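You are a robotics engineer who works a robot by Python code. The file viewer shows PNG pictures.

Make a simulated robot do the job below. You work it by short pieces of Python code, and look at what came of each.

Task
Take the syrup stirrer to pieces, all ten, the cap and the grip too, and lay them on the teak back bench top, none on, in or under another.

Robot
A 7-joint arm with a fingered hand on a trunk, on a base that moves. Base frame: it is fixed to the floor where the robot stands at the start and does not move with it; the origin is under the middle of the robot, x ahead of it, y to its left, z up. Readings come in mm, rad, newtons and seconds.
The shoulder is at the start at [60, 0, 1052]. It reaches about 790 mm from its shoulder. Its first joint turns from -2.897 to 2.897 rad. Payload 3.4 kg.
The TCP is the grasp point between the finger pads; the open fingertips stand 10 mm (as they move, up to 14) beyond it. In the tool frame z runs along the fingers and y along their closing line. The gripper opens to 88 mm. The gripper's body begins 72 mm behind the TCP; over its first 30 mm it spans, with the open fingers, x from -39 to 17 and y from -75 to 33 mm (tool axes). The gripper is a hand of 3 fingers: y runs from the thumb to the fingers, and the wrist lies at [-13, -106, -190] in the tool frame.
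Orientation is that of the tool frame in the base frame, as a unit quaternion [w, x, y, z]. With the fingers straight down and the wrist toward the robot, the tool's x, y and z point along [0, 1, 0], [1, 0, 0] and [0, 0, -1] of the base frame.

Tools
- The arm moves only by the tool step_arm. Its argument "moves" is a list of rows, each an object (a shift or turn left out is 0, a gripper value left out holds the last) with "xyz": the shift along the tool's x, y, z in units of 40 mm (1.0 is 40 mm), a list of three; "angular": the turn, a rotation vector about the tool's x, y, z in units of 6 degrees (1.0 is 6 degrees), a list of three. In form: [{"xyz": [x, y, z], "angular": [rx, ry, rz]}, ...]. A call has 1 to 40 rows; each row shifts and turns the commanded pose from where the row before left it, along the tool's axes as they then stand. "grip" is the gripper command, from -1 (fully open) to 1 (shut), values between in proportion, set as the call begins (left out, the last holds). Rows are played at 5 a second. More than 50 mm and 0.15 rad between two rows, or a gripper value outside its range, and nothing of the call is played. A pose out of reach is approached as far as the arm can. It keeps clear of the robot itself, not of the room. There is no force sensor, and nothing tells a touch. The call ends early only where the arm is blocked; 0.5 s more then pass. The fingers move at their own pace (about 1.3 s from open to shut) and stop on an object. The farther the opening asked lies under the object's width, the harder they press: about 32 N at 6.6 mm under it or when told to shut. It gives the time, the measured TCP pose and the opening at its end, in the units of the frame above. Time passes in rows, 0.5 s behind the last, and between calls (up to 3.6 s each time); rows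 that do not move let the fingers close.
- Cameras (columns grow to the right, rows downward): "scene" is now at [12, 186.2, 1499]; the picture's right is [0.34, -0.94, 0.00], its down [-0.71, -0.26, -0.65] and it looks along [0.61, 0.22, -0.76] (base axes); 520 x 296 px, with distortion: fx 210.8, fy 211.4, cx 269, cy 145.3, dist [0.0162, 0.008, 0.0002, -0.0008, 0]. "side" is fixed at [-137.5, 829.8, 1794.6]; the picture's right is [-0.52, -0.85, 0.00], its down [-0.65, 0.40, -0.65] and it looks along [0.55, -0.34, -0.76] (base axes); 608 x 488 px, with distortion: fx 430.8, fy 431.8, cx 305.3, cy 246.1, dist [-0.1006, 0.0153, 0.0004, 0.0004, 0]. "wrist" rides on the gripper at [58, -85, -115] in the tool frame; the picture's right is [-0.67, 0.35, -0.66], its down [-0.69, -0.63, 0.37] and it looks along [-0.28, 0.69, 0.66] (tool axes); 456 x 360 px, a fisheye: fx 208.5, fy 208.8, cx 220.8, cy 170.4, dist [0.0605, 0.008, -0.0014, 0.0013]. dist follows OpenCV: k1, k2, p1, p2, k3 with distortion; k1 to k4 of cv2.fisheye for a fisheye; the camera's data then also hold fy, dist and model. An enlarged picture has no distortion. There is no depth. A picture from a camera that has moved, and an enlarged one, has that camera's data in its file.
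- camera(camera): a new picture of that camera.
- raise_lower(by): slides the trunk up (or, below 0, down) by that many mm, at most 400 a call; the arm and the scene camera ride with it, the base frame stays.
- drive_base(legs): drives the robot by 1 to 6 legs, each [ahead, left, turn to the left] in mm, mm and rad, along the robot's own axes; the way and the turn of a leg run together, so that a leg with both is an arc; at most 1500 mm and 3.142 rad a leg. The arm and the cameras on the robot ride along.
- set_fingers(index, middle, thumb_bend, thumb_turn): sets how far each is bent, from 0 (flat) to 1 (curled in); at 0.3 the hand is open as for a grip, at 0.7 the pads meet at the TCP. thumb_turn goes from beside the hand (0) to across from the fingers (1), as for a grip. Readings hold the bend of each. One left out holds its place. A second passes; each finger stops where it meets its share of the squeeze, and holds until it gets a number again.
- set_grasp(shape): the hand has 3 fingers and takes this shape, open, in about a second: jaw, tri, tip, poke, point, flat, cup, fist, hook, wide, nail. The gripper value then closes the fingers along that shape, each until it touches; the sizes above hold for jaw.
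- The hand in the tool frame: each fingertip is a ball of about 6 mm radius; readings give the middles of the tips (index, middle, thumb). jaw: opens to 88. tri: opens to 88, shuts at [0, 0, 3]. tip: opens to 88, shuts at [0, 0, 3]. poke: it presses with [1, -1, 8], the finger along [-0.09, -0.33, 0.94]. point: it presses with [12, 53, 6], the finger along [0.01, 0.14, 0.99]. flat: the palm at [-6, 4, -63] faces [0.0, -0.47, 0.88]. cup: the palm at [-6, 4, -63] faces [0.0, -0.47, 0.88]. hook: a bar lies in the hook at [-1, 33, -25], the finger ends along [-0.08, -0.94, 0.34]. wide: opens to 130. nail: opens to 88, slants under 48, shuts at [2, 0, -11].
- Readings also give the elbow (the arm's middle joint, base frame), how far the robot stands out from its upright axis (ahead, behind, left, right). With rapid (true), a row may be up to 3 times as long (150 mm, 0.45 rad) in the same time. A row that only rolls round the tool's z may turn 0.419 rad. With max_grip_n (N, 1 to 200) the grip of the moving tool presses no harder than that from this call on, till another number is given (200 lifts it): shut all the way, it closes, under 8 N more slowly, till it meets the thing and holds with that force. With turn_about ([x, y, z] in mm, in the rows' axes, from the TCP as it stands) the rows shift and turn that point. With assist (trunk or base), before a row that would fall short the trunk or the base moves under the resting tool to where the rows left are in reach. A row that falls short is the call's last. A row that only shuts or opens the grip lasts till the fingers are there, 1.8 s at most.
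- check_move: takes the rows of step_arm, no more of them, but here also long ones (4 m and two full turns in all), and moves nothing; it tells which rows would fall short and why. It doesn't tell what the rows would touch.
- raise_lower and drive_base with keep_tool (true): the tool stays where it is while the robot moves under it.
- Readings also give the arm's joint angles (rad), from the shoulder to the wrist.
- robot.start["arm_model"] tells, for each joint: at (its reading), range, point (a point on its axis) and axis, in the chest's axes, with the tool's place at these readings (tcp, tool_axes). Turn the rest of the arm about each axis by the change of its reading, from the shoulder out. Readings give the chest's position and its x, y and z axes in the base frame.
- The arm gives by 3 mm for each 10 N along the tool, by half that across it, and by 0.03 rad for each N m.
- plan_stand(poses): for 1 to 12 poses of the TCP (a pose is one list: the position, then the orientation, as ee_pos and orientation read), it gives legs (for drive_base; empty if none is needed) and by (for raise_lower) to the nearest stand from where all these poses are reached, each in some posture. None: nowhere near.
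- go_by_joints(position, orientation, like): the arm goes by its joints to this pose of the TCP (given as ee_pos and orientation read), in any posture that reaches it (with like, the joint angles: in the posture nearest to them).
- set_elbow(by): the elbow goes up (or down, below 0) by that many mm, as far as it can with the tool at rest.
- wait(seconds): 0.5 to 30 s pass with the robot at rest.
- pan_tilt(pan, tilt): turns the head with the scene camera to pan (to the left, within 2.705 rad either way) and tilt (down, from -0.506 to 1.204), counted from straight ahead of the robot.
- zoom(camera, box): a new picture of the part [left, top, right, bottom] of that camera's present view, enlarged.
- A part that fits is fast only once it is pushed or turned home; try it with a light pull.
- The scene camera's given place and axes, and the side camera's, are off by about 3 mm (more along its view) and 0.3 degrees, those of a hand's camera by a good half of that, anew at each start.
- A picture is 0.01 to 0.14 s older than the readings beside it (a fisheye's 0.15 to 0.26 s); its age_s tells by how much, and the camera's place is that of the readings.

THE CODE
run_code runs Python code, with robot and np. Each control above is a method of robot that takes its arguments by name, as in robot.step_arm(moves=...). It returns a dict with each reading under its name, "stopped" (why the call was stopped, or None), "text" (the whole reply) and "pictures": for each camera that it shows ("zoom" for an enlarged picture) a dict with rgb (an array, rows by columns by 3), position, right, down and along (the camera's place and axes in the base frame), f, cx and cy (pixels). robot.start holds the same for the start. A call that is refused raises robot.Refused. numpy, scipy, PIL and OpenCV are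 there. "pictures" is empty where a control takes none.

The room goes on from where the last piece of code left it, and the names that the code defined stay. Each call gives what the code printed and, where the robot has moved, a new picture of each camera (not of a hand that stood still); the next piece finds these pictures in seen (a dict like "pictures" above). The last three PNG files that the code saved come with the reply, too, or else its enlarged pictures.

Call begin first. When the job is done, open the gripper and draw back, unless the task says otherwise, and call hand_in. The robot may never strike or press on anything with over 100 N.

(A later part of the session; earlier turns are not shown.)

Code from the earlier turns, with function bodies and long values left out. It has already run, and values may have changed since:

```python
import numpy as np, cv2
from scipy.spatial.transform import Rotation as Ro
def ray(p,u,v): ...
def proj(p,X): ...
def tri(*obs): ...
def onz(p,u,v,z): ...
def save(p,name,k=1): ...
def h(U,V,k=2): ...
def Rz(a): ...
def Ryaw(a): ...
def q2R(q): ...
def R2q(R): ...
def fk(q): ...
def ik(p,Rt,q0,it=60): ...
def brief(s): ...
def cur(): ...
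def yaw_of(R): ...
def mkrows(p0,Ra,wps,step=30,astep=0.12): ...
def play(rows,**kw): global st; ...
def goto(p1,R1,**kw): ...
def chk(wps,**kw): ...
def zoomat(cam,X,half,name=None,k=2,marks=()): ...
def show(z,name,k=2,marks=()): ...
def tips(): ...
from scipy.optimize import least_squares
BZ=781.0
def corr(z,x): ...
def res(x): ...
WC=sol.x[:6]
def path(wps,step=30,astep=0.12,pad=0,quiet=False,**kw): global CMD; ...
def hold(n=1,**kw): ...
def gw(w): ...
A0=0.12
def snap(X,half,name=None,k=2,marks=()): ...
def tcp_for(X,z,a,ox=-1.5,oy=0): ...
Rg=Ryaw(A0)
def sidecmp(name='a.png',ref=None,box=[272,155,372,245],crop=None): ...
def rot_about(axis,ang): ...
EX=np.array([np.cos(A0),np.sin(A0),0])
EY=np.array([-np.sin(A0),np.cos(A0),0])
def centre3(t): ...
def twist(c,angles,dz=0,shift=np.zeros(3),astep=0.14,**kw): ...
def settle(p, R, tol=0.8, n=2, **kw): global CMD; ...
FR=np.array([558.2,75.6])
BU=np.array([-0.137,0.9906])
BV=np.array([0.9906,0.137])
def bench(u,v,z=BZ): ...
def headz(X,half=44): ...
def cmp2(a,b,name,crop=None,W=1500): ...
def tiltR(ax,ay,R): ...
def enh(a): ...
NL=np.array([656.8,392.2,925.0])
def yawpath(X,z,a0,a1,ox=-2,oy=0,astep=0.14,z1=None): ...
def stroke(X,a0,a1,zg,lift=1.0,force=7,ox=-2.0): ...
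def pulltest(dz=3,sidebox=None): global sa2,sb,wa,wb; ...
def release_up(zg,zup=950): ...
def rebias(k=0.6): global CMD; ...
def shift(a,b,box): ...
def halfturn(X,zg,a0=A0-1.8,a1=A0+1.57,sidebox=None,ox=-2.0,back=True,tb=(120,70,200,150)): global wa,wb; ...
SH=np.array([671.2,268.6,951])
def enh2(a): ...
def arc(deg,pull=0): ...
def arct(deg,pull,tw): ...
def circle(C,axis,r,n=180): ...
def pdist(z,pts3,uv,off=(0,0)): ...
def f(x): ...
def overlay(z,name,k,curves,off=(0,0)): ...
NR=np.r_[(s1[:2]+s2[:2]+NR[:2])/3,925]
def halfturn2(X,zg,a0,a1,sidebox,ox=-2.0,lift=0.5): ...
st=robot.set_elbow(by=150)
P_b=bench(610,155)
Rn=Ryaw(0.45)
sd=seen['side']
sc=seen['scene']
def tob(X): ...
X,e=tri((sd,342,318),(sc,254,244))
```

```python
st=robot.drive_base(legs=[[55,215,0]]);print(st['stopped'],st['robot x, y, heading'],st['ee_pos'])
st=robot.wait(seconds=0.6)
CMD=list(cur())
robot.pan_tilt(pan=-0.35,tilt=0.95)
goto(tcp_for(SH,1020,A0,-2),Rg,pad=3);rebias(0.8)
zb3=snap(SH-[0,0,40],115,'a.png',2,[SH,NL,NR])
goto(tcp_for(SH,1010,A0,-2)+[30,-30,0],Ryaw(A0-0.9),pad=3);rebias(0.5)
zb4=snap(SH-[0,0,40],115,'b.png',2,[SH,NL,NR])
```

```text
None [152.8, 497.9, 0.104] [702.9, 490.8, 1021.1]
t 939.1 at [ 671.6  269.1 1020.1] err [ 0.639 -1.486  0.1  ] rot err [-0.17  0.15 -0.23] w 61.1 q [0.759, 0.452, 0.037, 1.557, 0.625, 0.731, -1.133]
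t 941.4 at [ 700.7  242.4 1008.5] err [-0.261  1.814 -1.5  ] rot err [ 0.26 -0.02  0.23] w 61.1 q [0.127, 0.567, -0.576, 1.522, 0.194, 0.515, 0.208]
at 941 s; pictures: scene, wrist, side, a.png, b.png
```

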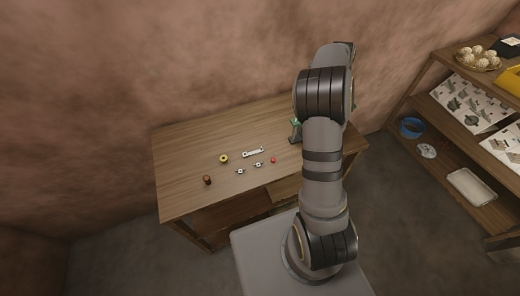

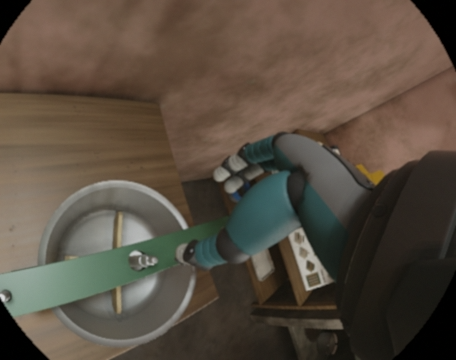

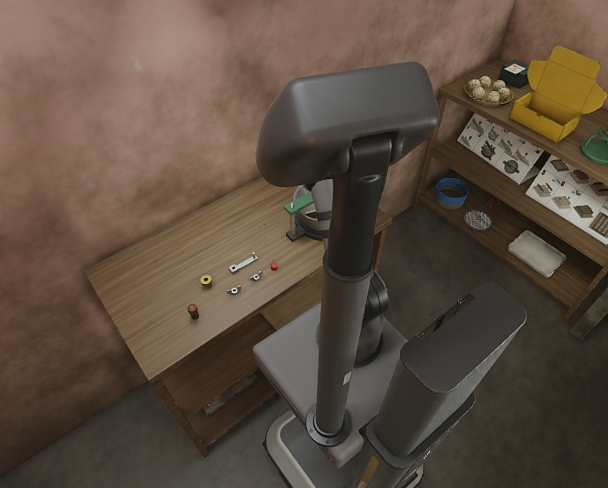

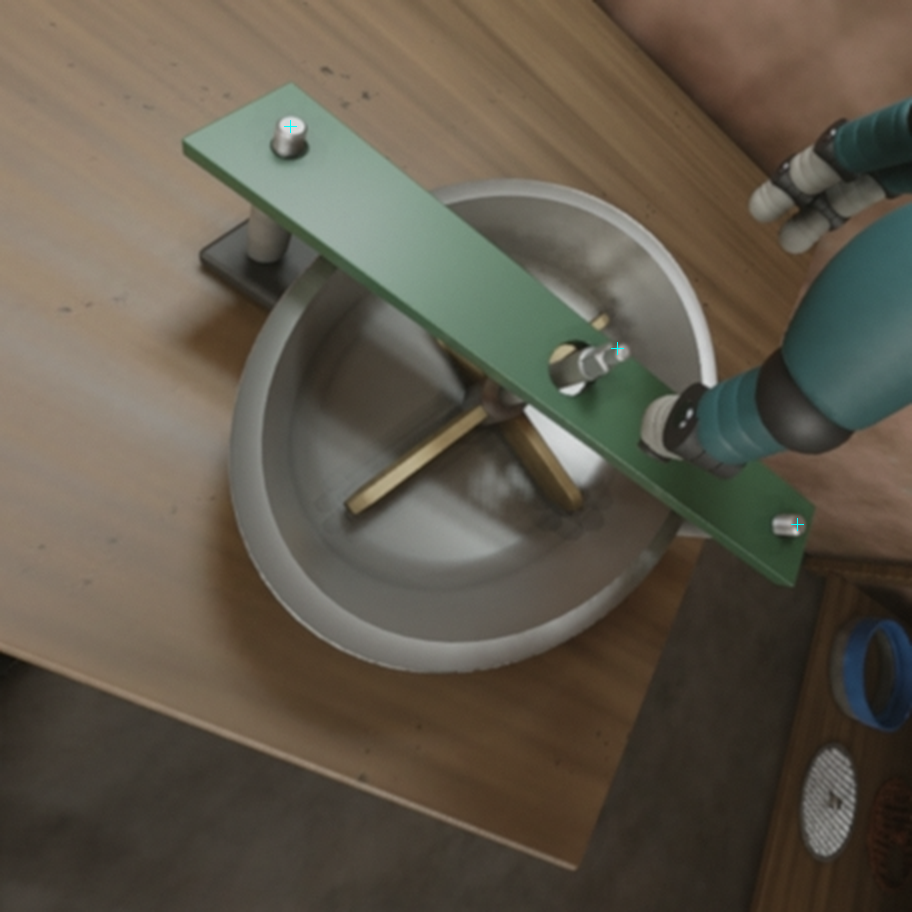

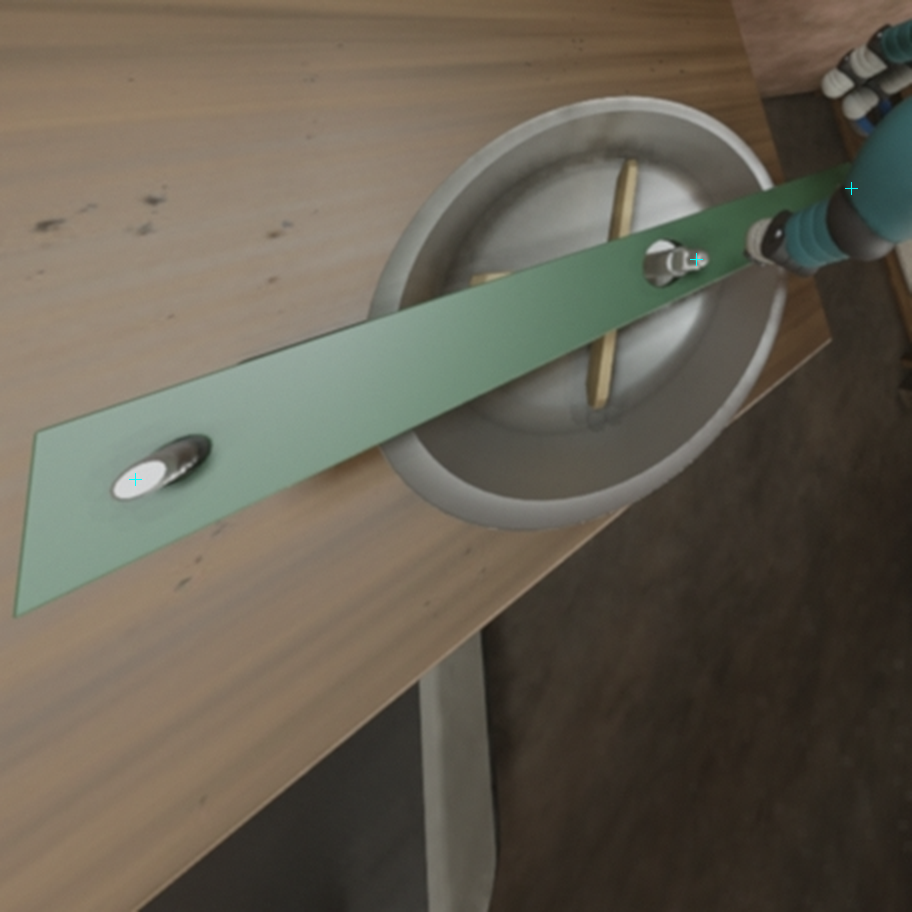

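```python
C=[onz(zb3,*h(*uv),911.5) for uv in [(184,140),(792,585),(292,84),(815,507)]]
print(np.array(C),np.mean(C,0),np.arctan2(*(C[0]-C[1])[1::-1])-np.pi/2,np.linalg.norm(C[0]-C[1]))
BC=np.array([671.4,268.6,906])
Ab=np.arctan2(BU[1],BU[0])   # closing line along the bench's length
P_br=bench(780,215)
path([(tcp_for(BC,1000,A0,-1.5),Rg)],pad=1)
chk([(np.r_[bench(480,180)[:2],1000],Ryaw(0.8)),(np.r_[P_br[:2],950],Ryaw(Ab)),(P_br+[0,0,10],Ryaw(Ab))])
path([(tcp_for(BC,935,A0,-1.5),Rg,12)],pad=2);rebias(0.5)
path([(tcp_for(BC,909,A0,-1.5),Rg,5)],pad=2)
zq=snap(BC+[0,0,10],70,'a.png',1.5,tips())
print(st['fingertips'])
```

```text
[[637.44  406.098 911.5  ]
 [671.61  124.388 911.5  ]
 [672.129 410.167 911.5  ]
 [706.293 128.076 911.5  ]] [671.868 267.182 911.5  ] 0.12070675913930651 283.77474462339677
t 943.6 at [670.6 269.2 999. ] err [-0.62  -0.889 -1.   ] rot err [ 0.01 -0.16  0.18] w 61.1 q [0.833, 0.48, 0.129, 1.593, 0.616, 0.67, -1.169]
every row is in reach
fingertips at the last pose, as now bent (base frame): [[656.0, 915.0, 789.0], [671.0, 916.0, 789.0], [671.0, 841.0, 789.0]]
t 945.3 at [670.3 270.  934.6] err [-0.92  -0.089 -0.4  ] rot err [ 0.01 -0.16  0.1 ] w 61.1 q [0.881, 0.595, 0.192, 1.649, 0.695, 0.524, -1.312]
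t 947.0 at [670.5 270.4 909.4] err [-0.72   0.311  0.4  ] rot err [ 0.01 -0.16  0.1 ] w 61.1 q [0.906, 0.656, 0.222, 1.649, 0.721, 0.471, -1.372]
[[5.6, 36.4, 3.6], [-10.5, 36.3, 2.7], [-0.3, -37.6, 3.4]]
at 947 s; pictures: scene, wrist, side, a.png
```

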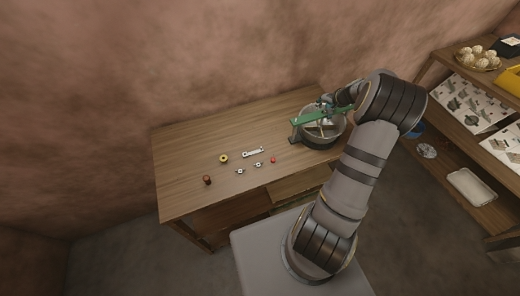

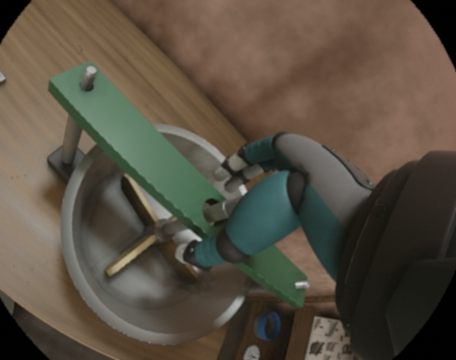

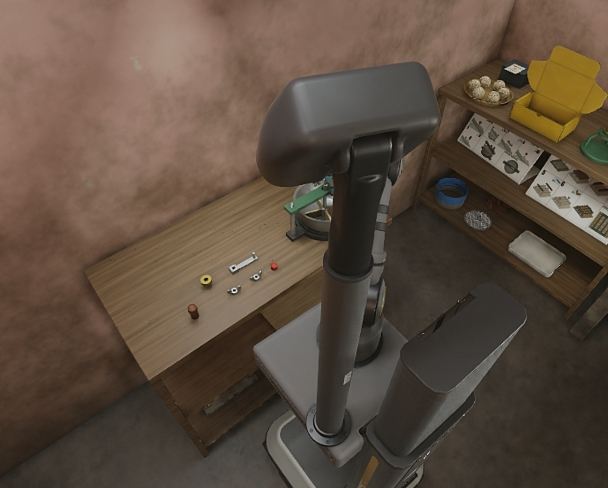

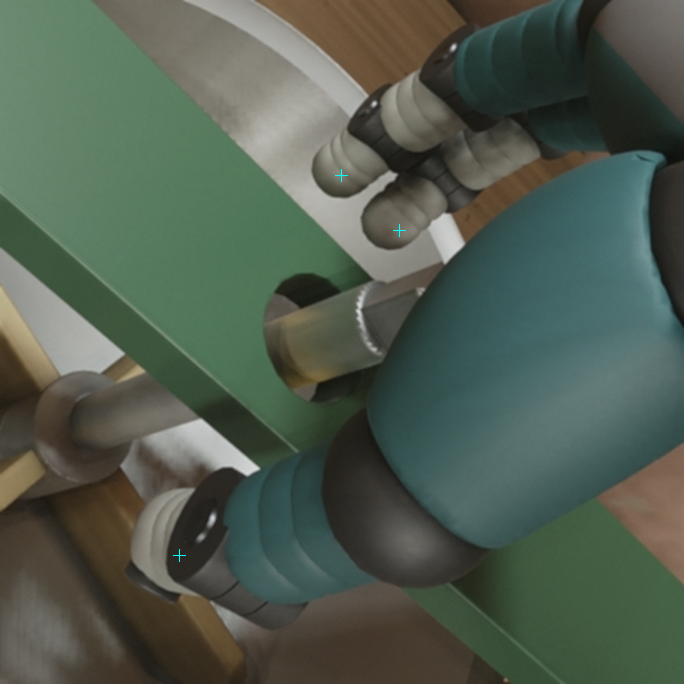

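```python
goto(CMD[0]+[0.5,-0.5,-0.5],Rg,pad=1)
hold(1,grip=1,max_grip_n=8);hold(1)
hold(2,grip=1,max_grip_n=25);hold(1)
HB2=[272,92,366,146]
ha=robot.zoom(camera='scene',box=HB2)['pictures']['zoom']
wa=robot.zoom(camera='wrist',box=[30,50,330,330])['pictures']['zoom']
goto(CMD[0]+[0,0,7],Rg,step=1.5,pad=2)
print(st['fingertips'])
hb=robot.zoom(camera='scene',box=HB2)['pictures']['zoom']
wb=robot.zoom(camera='wrist',box=[30,50,330,330])['pictures']['zoom']
cmp2(ha,hb,'a.png',crop=(70,30,450,296),W=1700);cmp2(wa,wb,'b.png',W=1700)
```

```text
t 947.5 at [672.4 271.1 908.9] err [0.68  1.511 0.4  ] rot err [ 0.01 -0.16  0.18] w 61.1 q [0.904, 0.66, 0.22, 1.646, 0.719, 0.471, -1.37]
t 949.4 at [672.5 271.  908.4] err [ 0.78   1.411 -0.1  ] w 32.4 tips [[5.7, 19.4, 3.0], [-10.6, 21.0, 3.1], [0.4, -24.4, 2.0]] None
t 949.7 at [672.6 271.  908.7] err [0.88  1.411 0.2  ] w 30.6 tips [[4.9, 20.3, 4.6], [-10.6, 21.0, 3.1], [0.4, -24.4, 2.0]] None
t 951.2 at [672.4 271.4 908.7] err [0.68  1.811 0.2  ] w 26.1 tips [[3.7, 18.9, 2.9], [-9.8, 20.2, 2.7], [-0.5, -22.8, 3.5]] None
t 951.5 at [672.3 271.2 908.7] err [0.58  1.611 0.2  ] w 26.1 tips [[3.7, 18.9, 2.9], [-9.8, 20.2, 2.7], [-0.5, -22.8, 3.5]] None
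t 953.0 at [672.  270.4 914.8] err [ 0.28   0.811 -0.7  ] rot err [ 0.01 -0.16  0.18] w 24.9 q [0.902, 0.648, 0.216, 1.646, 0.714, 0.483, -1.361]
[[3.7, 18.9, 2.9], [-10.1, 20.3, 4.9], [-0.5, -22.8, 3.5]]
at 953 s; pictures: scene, wrist, side, a.png, b.png
```

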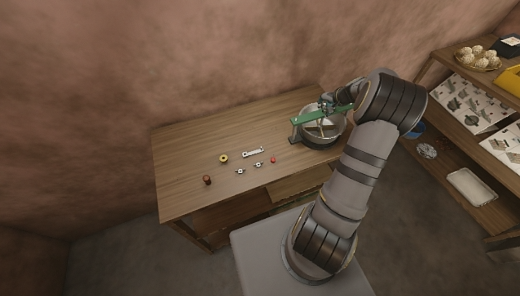

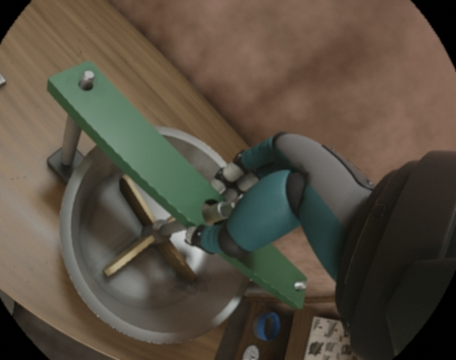

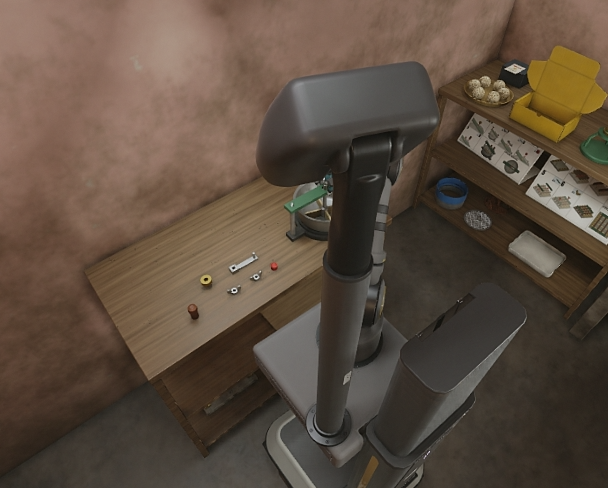

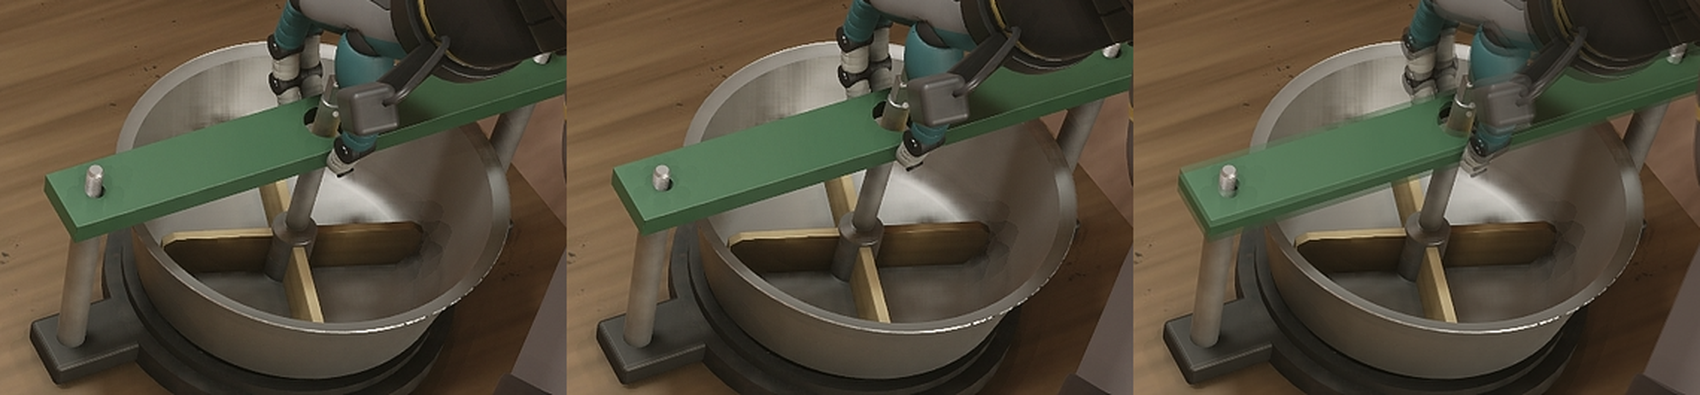

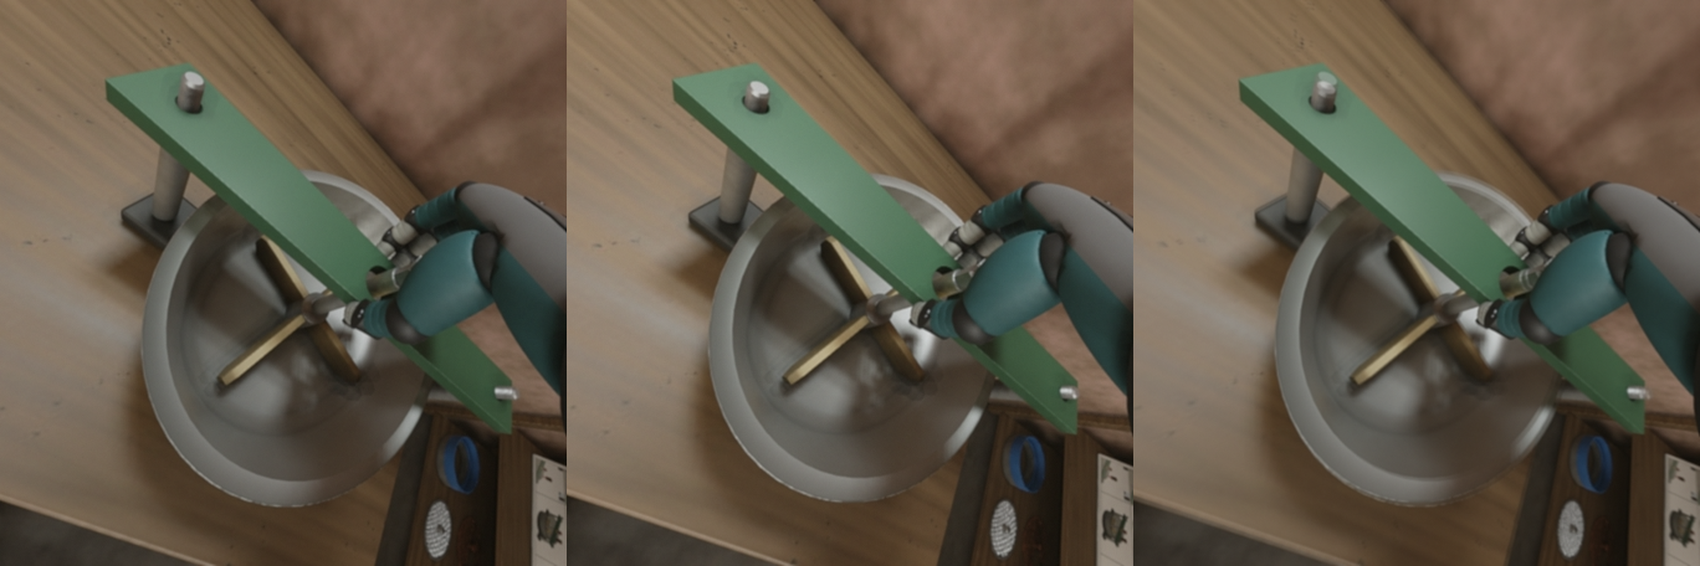

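```python
goto(CMD[0]+[0,0,23],Rg,step=2,pad=2)
wb=robot.zoom(camera='wrist',box=[30,50,330,330])['pictures']['zoom']
s1=shift(wa,wb,(75,45,125,100));s2=shift(wa,wb,(385,330,420,360));print(s1,s2,st['fingertips'])
cmp2(wa,wb,'a.png',W=1700)
if abs(s1[0])<8 and abs(s1[1])<8:
    goto(CMD[0]+[0,0,30],Rg,step=3,pad=1)
    goto(CMD[0]+[0,0,25],Rg,step=6,pad=2)
    print(st['fingertips'])
    hb=robot.zoom(camera='scene',box=HB2)['pictures']['zoom']
    wb=robot.zoom(camera='wrist',box=[30,50,330,330])['pictures']['zoom']
    cmp2(ha,hb,'b.png',crop=(70,0,450,296),W=1700);cmp2(wa,wb,'c.png',W=1700)
```

```text
t 955.9 at [671.9 269.8 935.2] err [ 0.18   0.211 -3.3  ] rot err [ 0.01 -0.16  0.18] w 24.8 q [0.883, 0.597, 0.19, 1.639, 0.688, 0.532, -1.306]
(-1, -24, 0.89) (-359, 84, 0.88) [[3.7, 18.9, 2.9], [-10.1, 20.3, 4.9], [-0.5, -22.8, 3.5]]
at 956 s; pictures: scene, wrist, side, a.png
```

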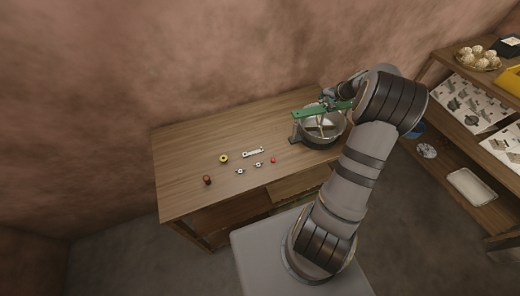

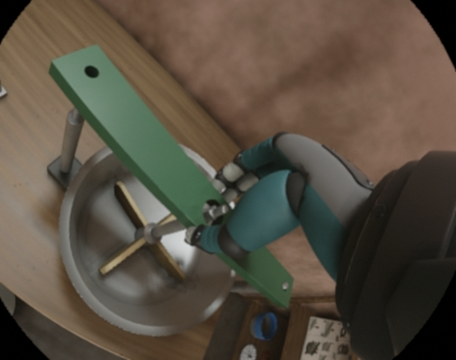

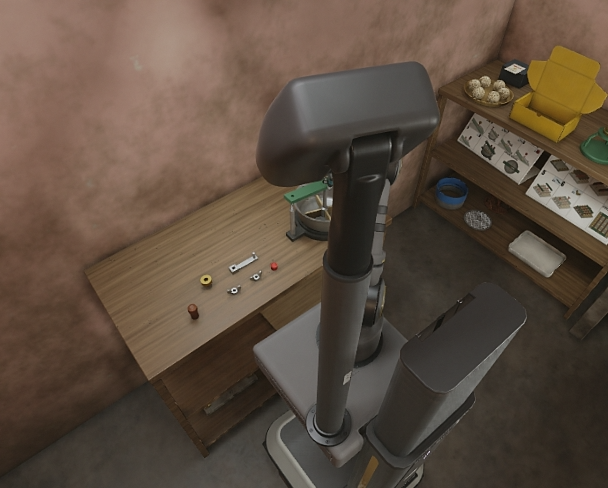

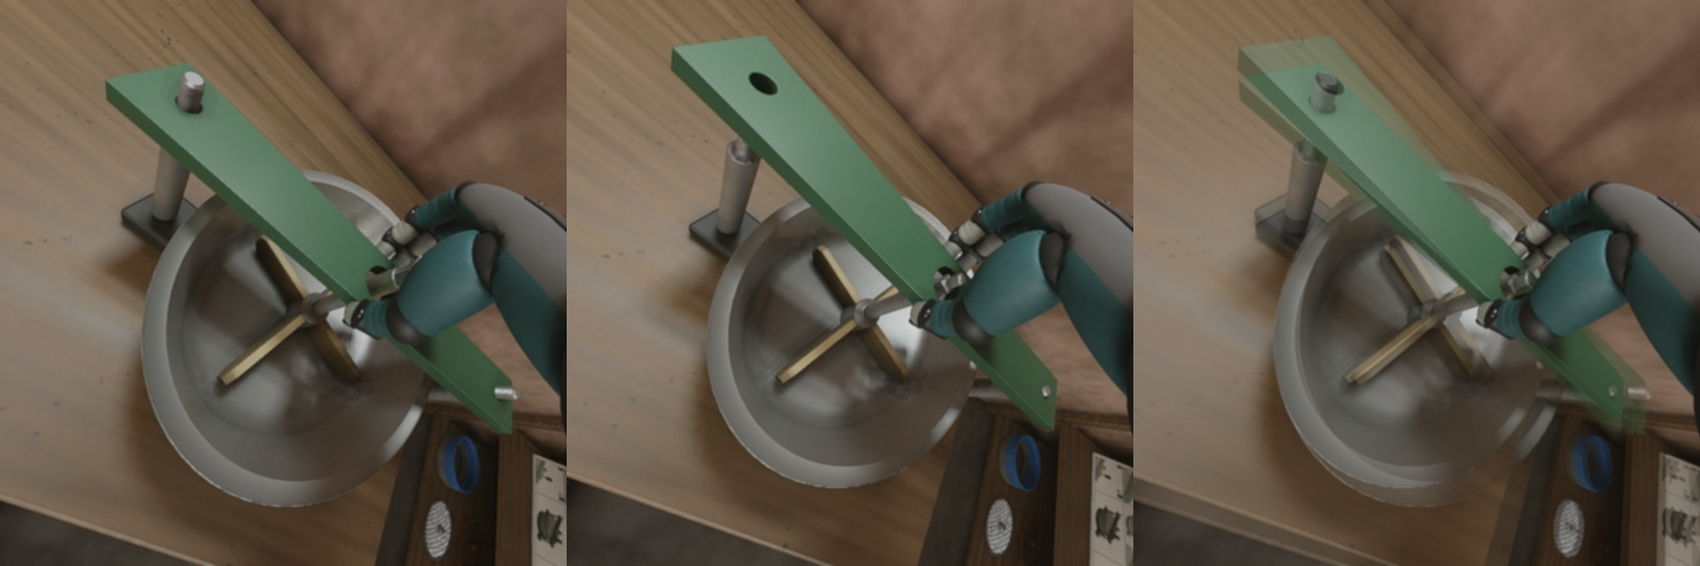

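```python
zq=snap(BC+[0,0,30],135,'a.png',2)
zr=snap(NR,30,'b.png',1.5,[NR])
hb=robot.zoom(camera='scene',box=HB2)['pictures']['zoom'];save(hb,'c.png',2)
```

```text
at 956 s; pictures: a.png, b.png, c.png
```

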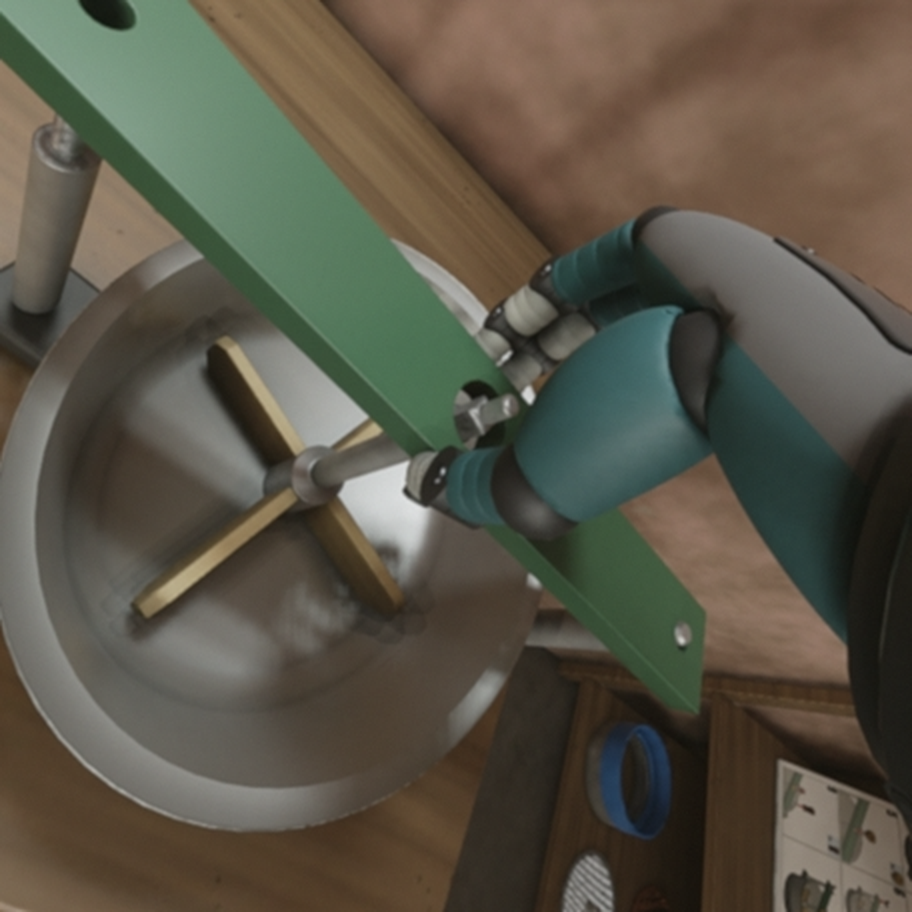

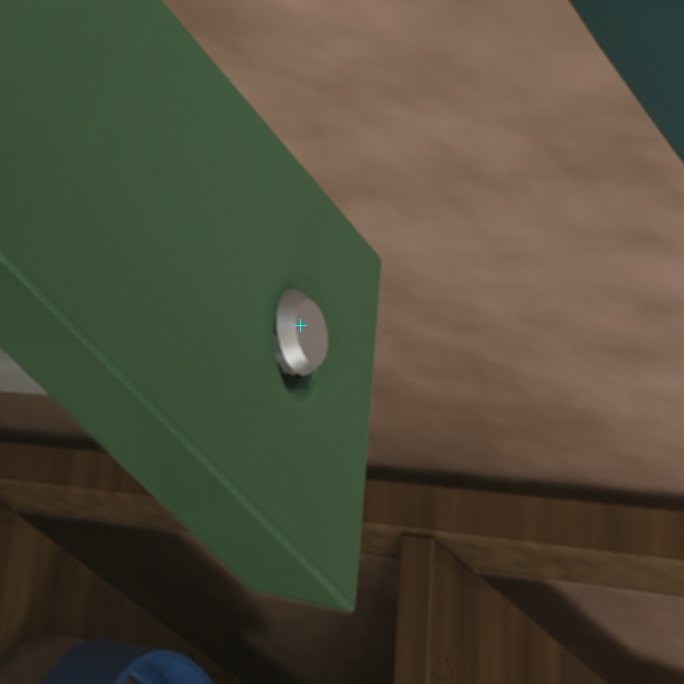

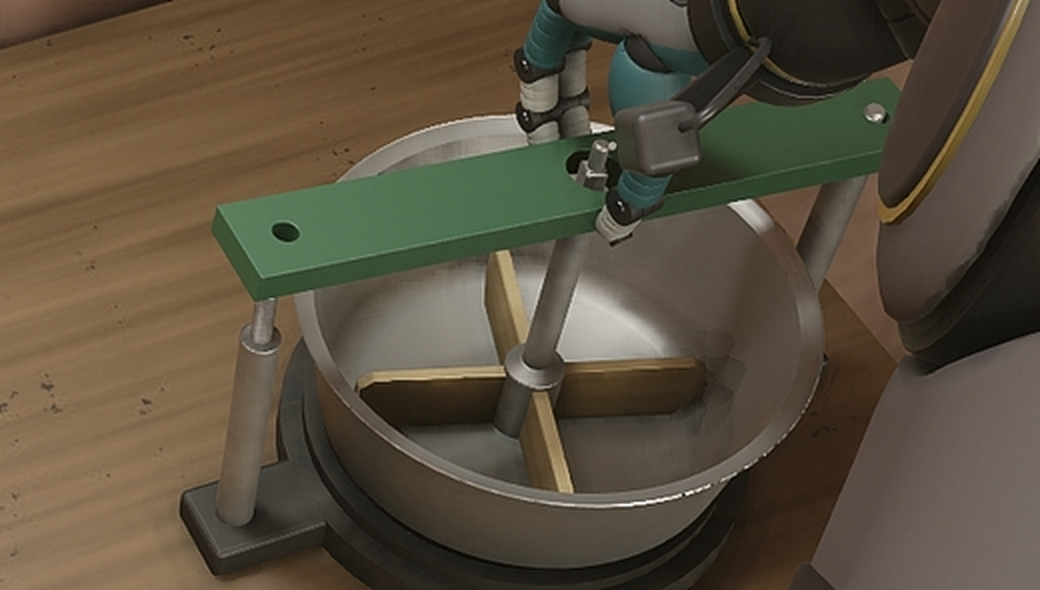

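```python
p0=CMD[0].copy()
seq=[(-1,-0.5,0.4),(-2,-1.0,0.8),(-3,-1.2,0.4),(-4,-0.5,0),(-5,0.3,0.4),(-6,0.5,0.8),(-6.5,-0.3,0.4),(-7,-0.5,0.3)]
wps=[(p0+EY*dy+[0,0,0.4*(i+1)],rot_about(EX,np.radians(ax))@Ryaw(A0+np.radians(yw))) for i,(ax,dy,yw) in enumerate(seq)]
path(wps,astep=0.012,pad=2)
print(st['fingertips'])
hb2=robot.zoom(camera='scene',box=HB2)['pictures']['zoom'];save(hb2,'c.png',2)
zq=snap(BC+[0,0,30],135,'a.png',1.5)
```

```text
t 959.5 at [670.9 268.7 940.3] err [-0.88  -0.393 -1.4  ] rot err [0.33 0.11 0.21] w 24.3 q [0.846, 0.541, 0.183, 1.712, 0.656, 0.415, -1.325]
[[4.4, 19.0, 3.3], [-9.2, 20.1, 3.7], [-0.5, -22.8, 3.5]]
at 959 s; pictures: scene, wrist, side, c.png, a.png
```

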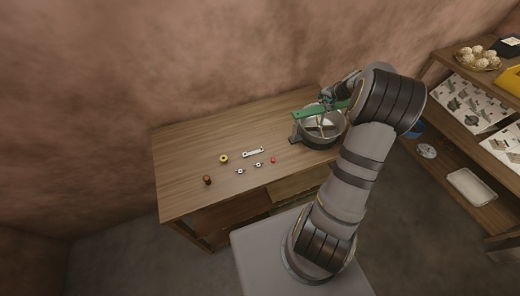

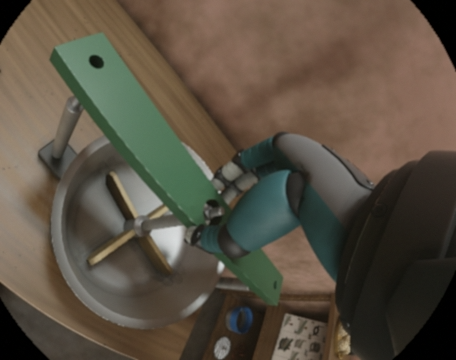

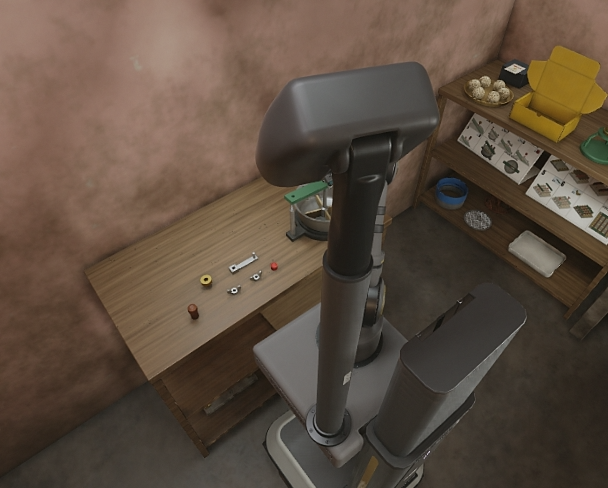

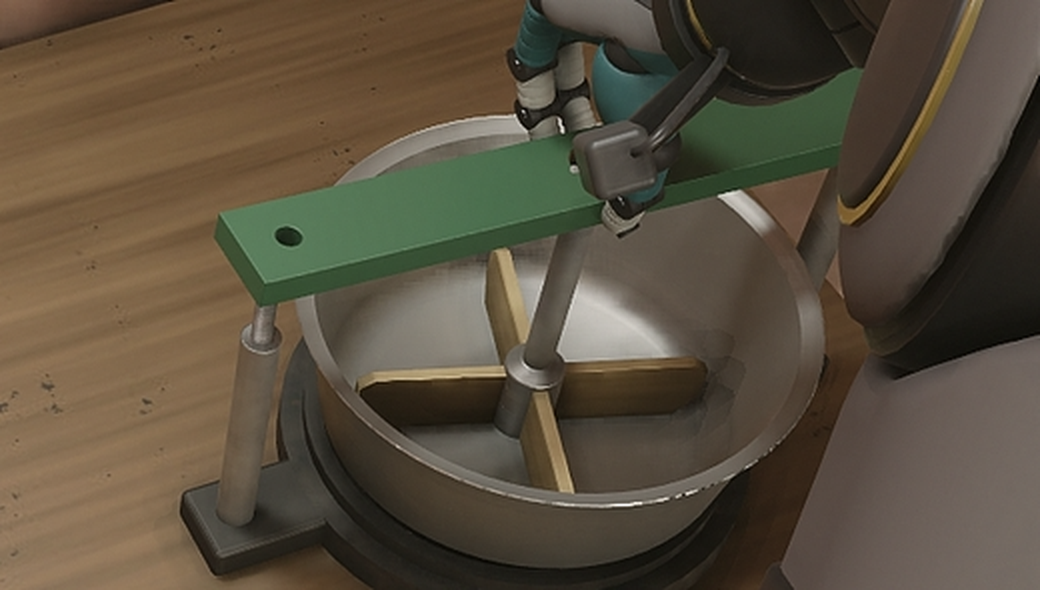

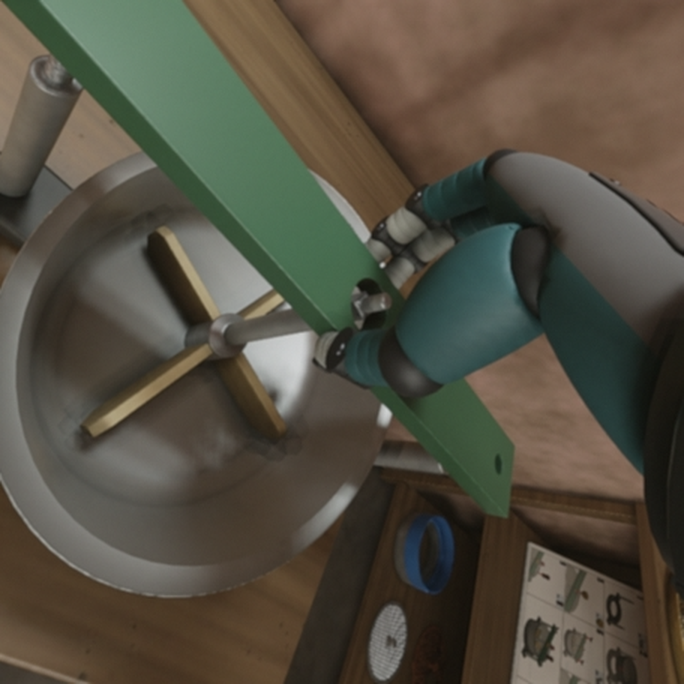

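```python
Rb=rot_about(EX,np.radians(-9))@Ryaw(A0+np.radians(0.3))
goto(CMD[0]+[0,0,8],Rb,step=1,pad=2)
print(st['fingertips'])
wfull=corr(dict(robot.camera(camera='wrist')['pictures']['wrist'],tcp=cur()),WC)
save(wfull,'a.png',3)
hb2=robot.zoom(camera='scene',box=HB2)['pictures']['zoom'];save(hb2,'c.png',2)
```

```text
t 961.6 at [671.4 268.7 948.2] err [-0.38  -0.393 -1.5  ] rot err [0.45 0.31 0.12] w 24.4 q [0.819, 0.513, 0.166, 1.73, 0.634, 0.394, -1.3]
[[4.4, 19.0, 3.3], [-8.6, 19.0, 3.6], [1.6, -22.6, 2.5]]
at 962 s; pictures: scene, wrist, side, a.png, c.png
```

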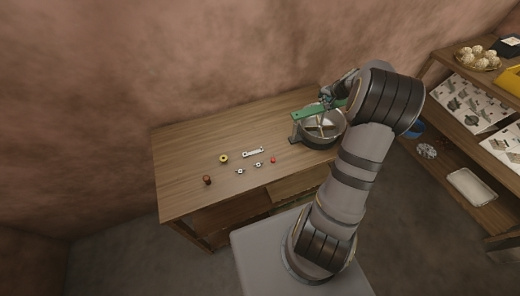

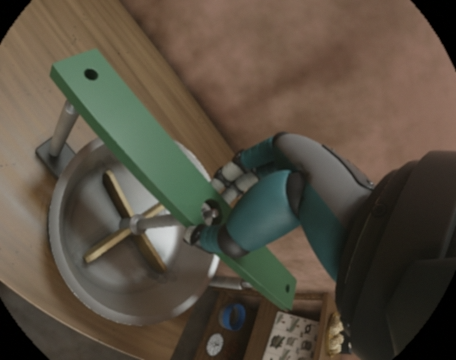

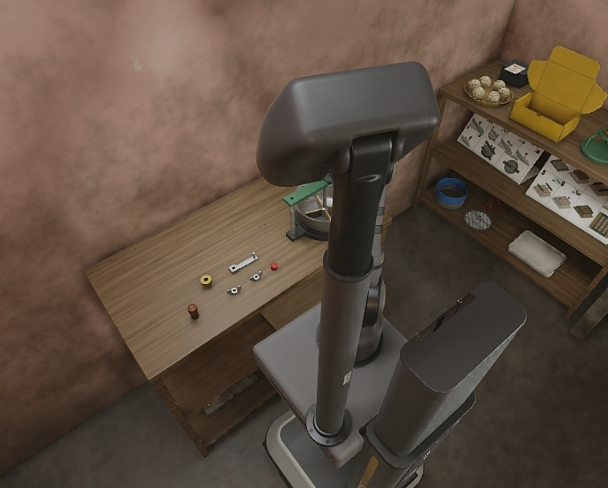

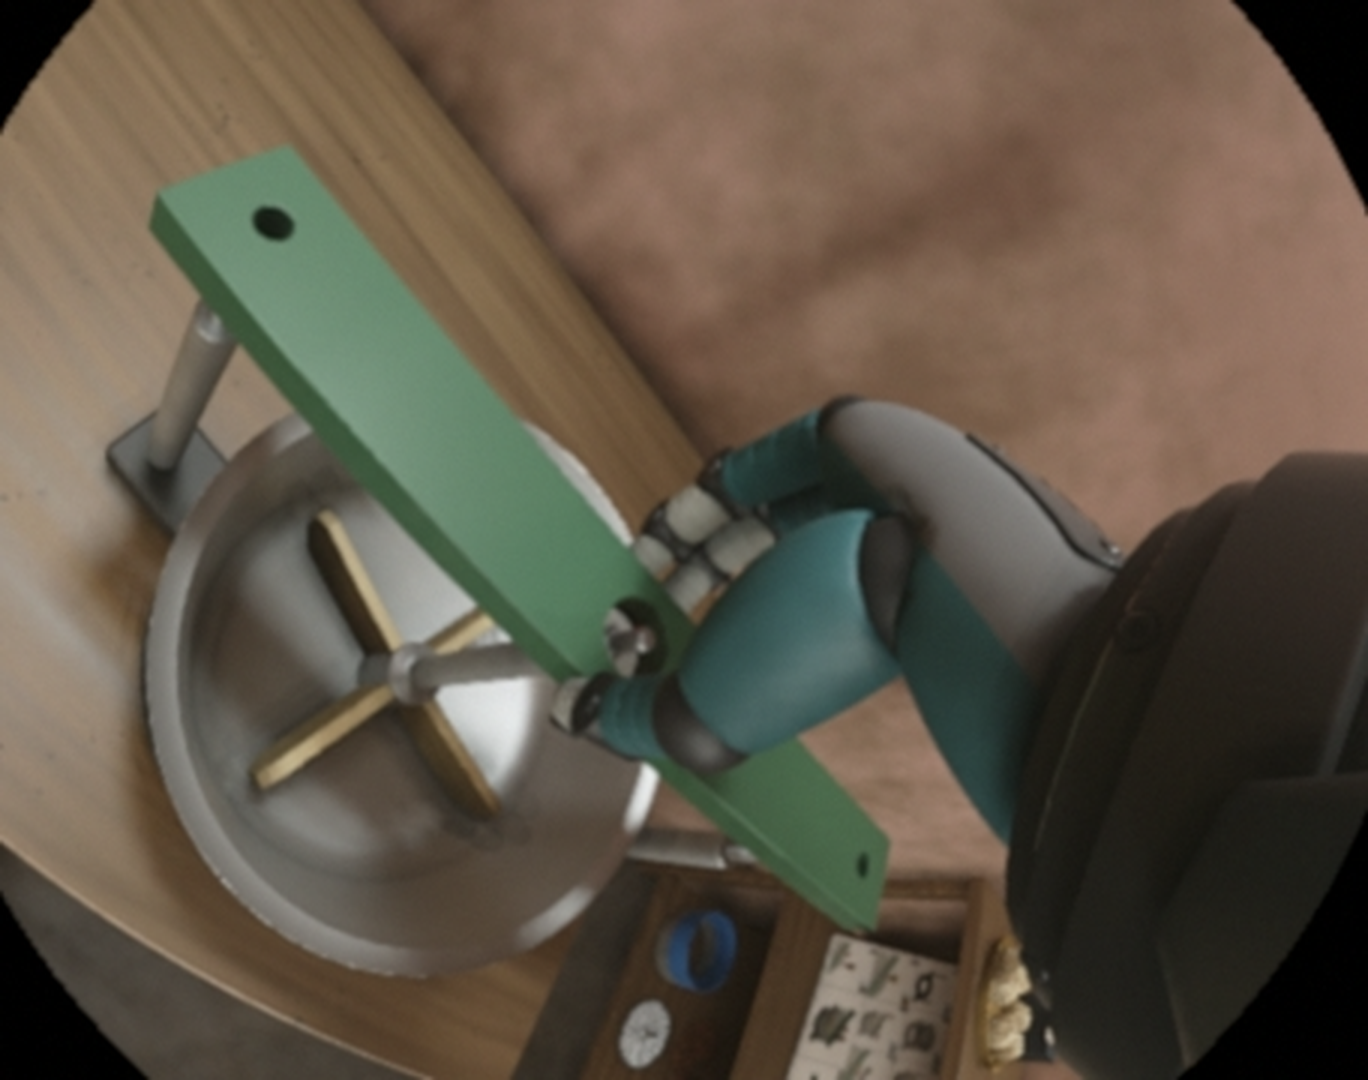

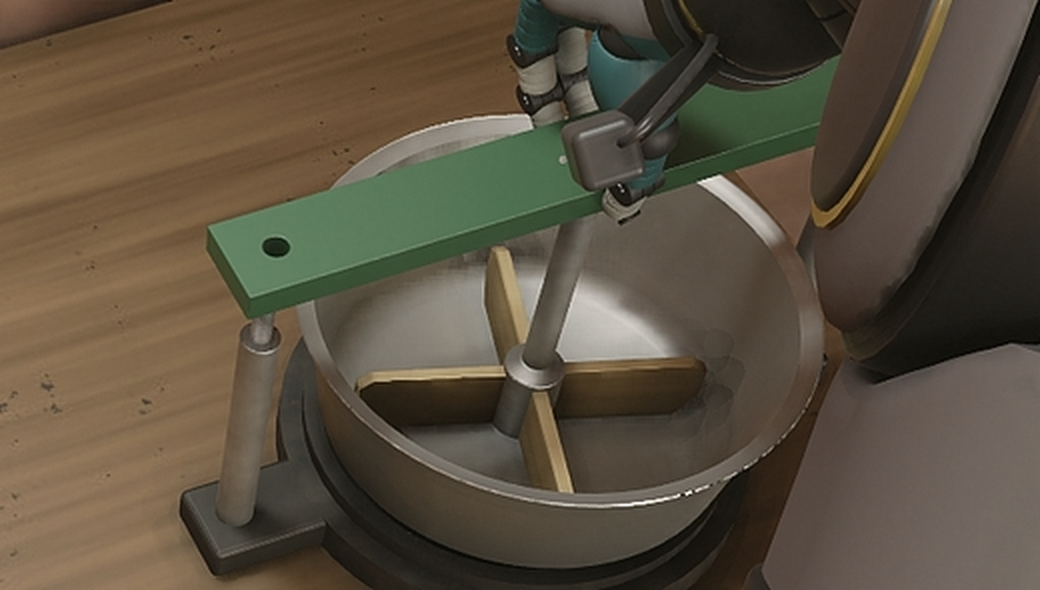

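```python
BM={'FL':(-17.5,141.7,0),'BL':(17.5,141.7,0),'FR':(-17.5,-141.7,0),'BR':(17.5,-141.7,0),'hL':(0,124,0),'hR':(0,-124,0),'hC':(0,0,0),'FLb':(-17.5,141.7,-11)}
def fitbridge(z,obs,k,x0):
    def f(x):
        R=Ro.from_rotvec(x[3:]).as_matrix()
        return np.concatenate([proj(z,x[:3]+R@np.array(BM[n]))[0]-np.array(h(*uv,k)) for n,uv in obs.items()])
    s=least_squares(f,x0);R=Ro.from_rotvec(s.x[3:]).as_matrix();print('fit',s.x[:3],'cost',round(s.cost,2),'normal',R[:,2],'long',R[:,1]);return s.x[:3],R
Pb,RB=fitbridge(wfull,{'FL':(160,194),'BL':(291,147),'FR':(876,927),'BR':(889,842),'hL':(273,223),'hR':(863,865),'hC':(635,637),'FLb':(151,225)},3,np.r_[671,268,950,0,0,0.12])
p,R=cur();RinT=R.T@RB;PinT=R.T@(Pb-p);print(PinT,RinT)
def Rfor(yaw): return Rz(yaw)@RinT.T
print(np.degrees(Ro.from_matrix(Rfor(A0)@Rg.T).as_rotvec()))
goto(CMD[0]+[0,0,20],Rfor(A0),step=2.5,pad=1)
goto(CMD[0]+[0,0,35],Rfor(A0),step=6,pad=3)
print(st['fingertips'])
wfull=corr(dict(robot.camera(camera='wrist')['pictures']['wrist'],tcp=cur()),WC)
def bridge_curves(P,R):
    o=np.array([(-17.5,141.7,0),(17.5,141.7,0),(17.5,-141.7,0),(-17.5,-141.7,0),(-17.5,141.7,0)])
    o=np.vstack([np.linspace(o[i],o[i+1],30) for i in range(4)])
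    return [P+o@R.T]
p,R=cur();overlay(wfull,'a.png',2.5,bridge_curves(p+R@PinT,R@RinT))
```

```text
fit [670.969 269.928 949.349] cost 1.97 normal [0.01  0.068 0.998] long [-0.105  0.992 -0.066]
[ 1.089 -0.278 -1.323] [[-0.021  0.996 -0.083]
 [ 1.     0.022  0.014]
 [ 0.015 -0.082 -0.996]]
[-4.598 -1.397  1.242]
t 963.5 at [670.8 269.2 969.3] err [-0.98   0.107 -0.4  ] rot err [ 0.05  0.06 -0.17] w 24.4 q [0.855, 0.499, 0.175, 1.677, 0.651, 0.517, -1.292]
t 965.6 at [ 671.4  269.5 1004.5] err [-0.38   0.407 -0.2  ] rot err [ 0.05  0.06 -0.17] w 24.4 q [0.827, 0.438, 0.14, 1.644, 0.602, 0.599, -1.208]
[[4.4, 19.0, 3.3], [-9.8, 19.4, 2.8], [1.6, -22.6, 2.5]]
at 966 s; pictures: scene, wrist, side, a.png
```

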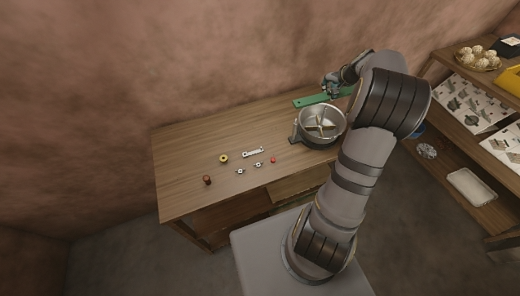

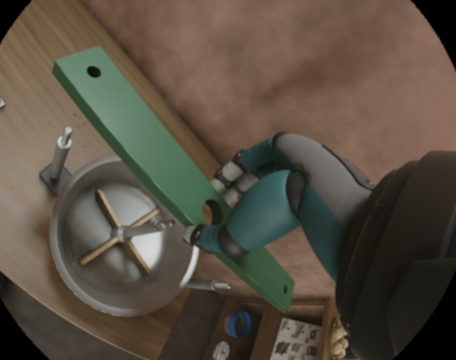

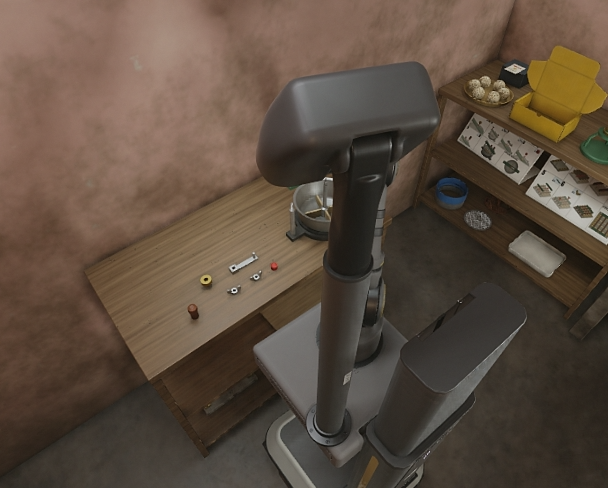

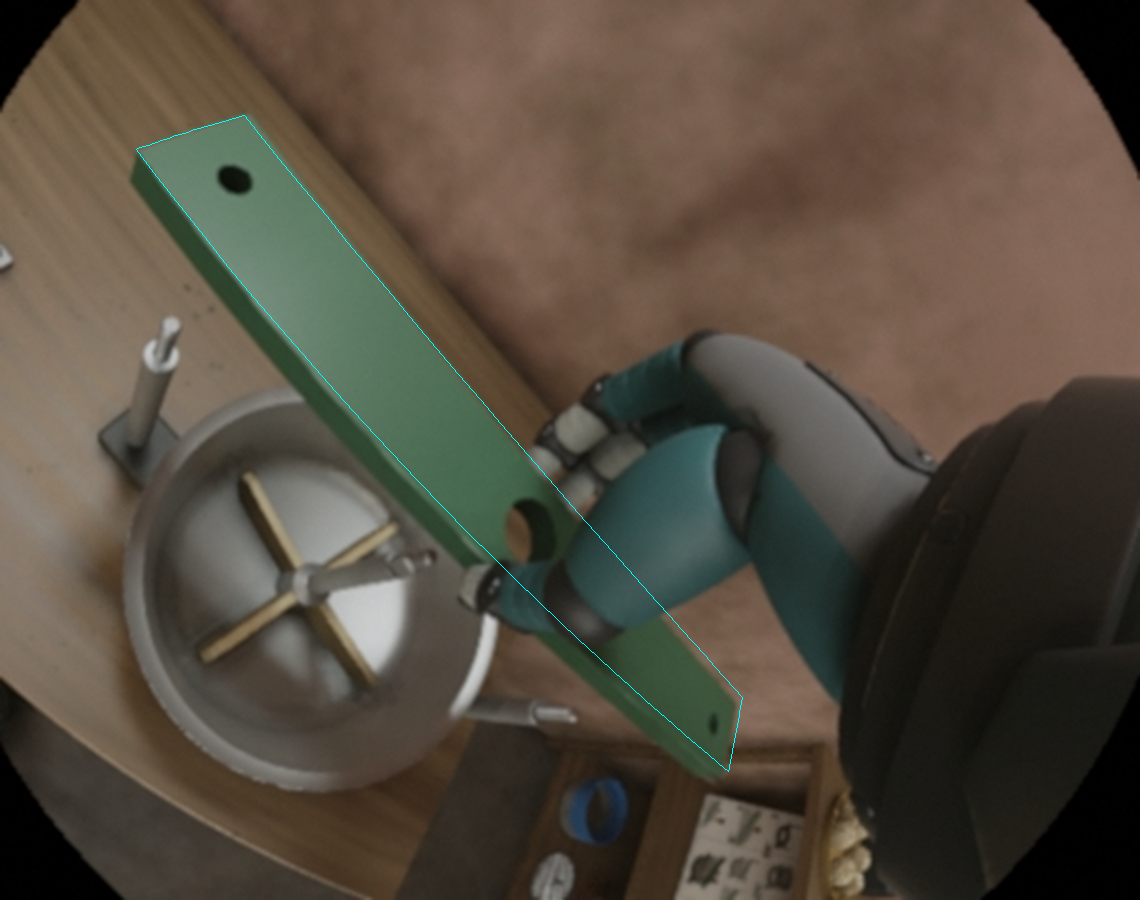

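```python
Yb=0.137+np.pi/2
wps=[(bench(330,160,1003),Rfor(A0+0.1)),(bench(500,190,1000),Rfor(0.7)),(bench(680,210,980),Rfor(1.35)),(bench(780,215,930),Rfor(Yb)),(bench(780,215,822),Rfor(Yb),14)]
chk(wps)
path(wps,step=18,astep=0.06,pad=3);rebias()
print(st['fingertips'],st['elbow'])
robot.pan_tilt(pan=0.2,tilt=0.95)
wfull=corr(dict(robot.camera(camera='wrist')['pictures']['wrist'],tcp=cur()),WC)
p,R=cur();overlay(wfull,'a.png',3,bridge_curves(p+R@PinT,R@RinT))
```

```text
every row is in reach
fingertips at the last pose, as now bent (base frame): [[655.0, 895.0, 818.0], [670.0, 897.0, 820.0], [666.0, 854.0, 818.0]]
t 976.7 at [663.3 879.  822.3] err [-1.019  1.277  0.3  ] rot err [ 0.12 -0.26 -0.02] w 24.3 q [-0.166, 1.278, 0.538, 0.934, 0.166, 0.742, -1.492]
[[4.4, 19.0, 3.3], [-7.8, 19.8, 3.3], [-0.2, -22.7, 2.0]] [456.4, 587.0, 1137.5]
at 978 s; pictures: scene, wrist, side, a.png
```

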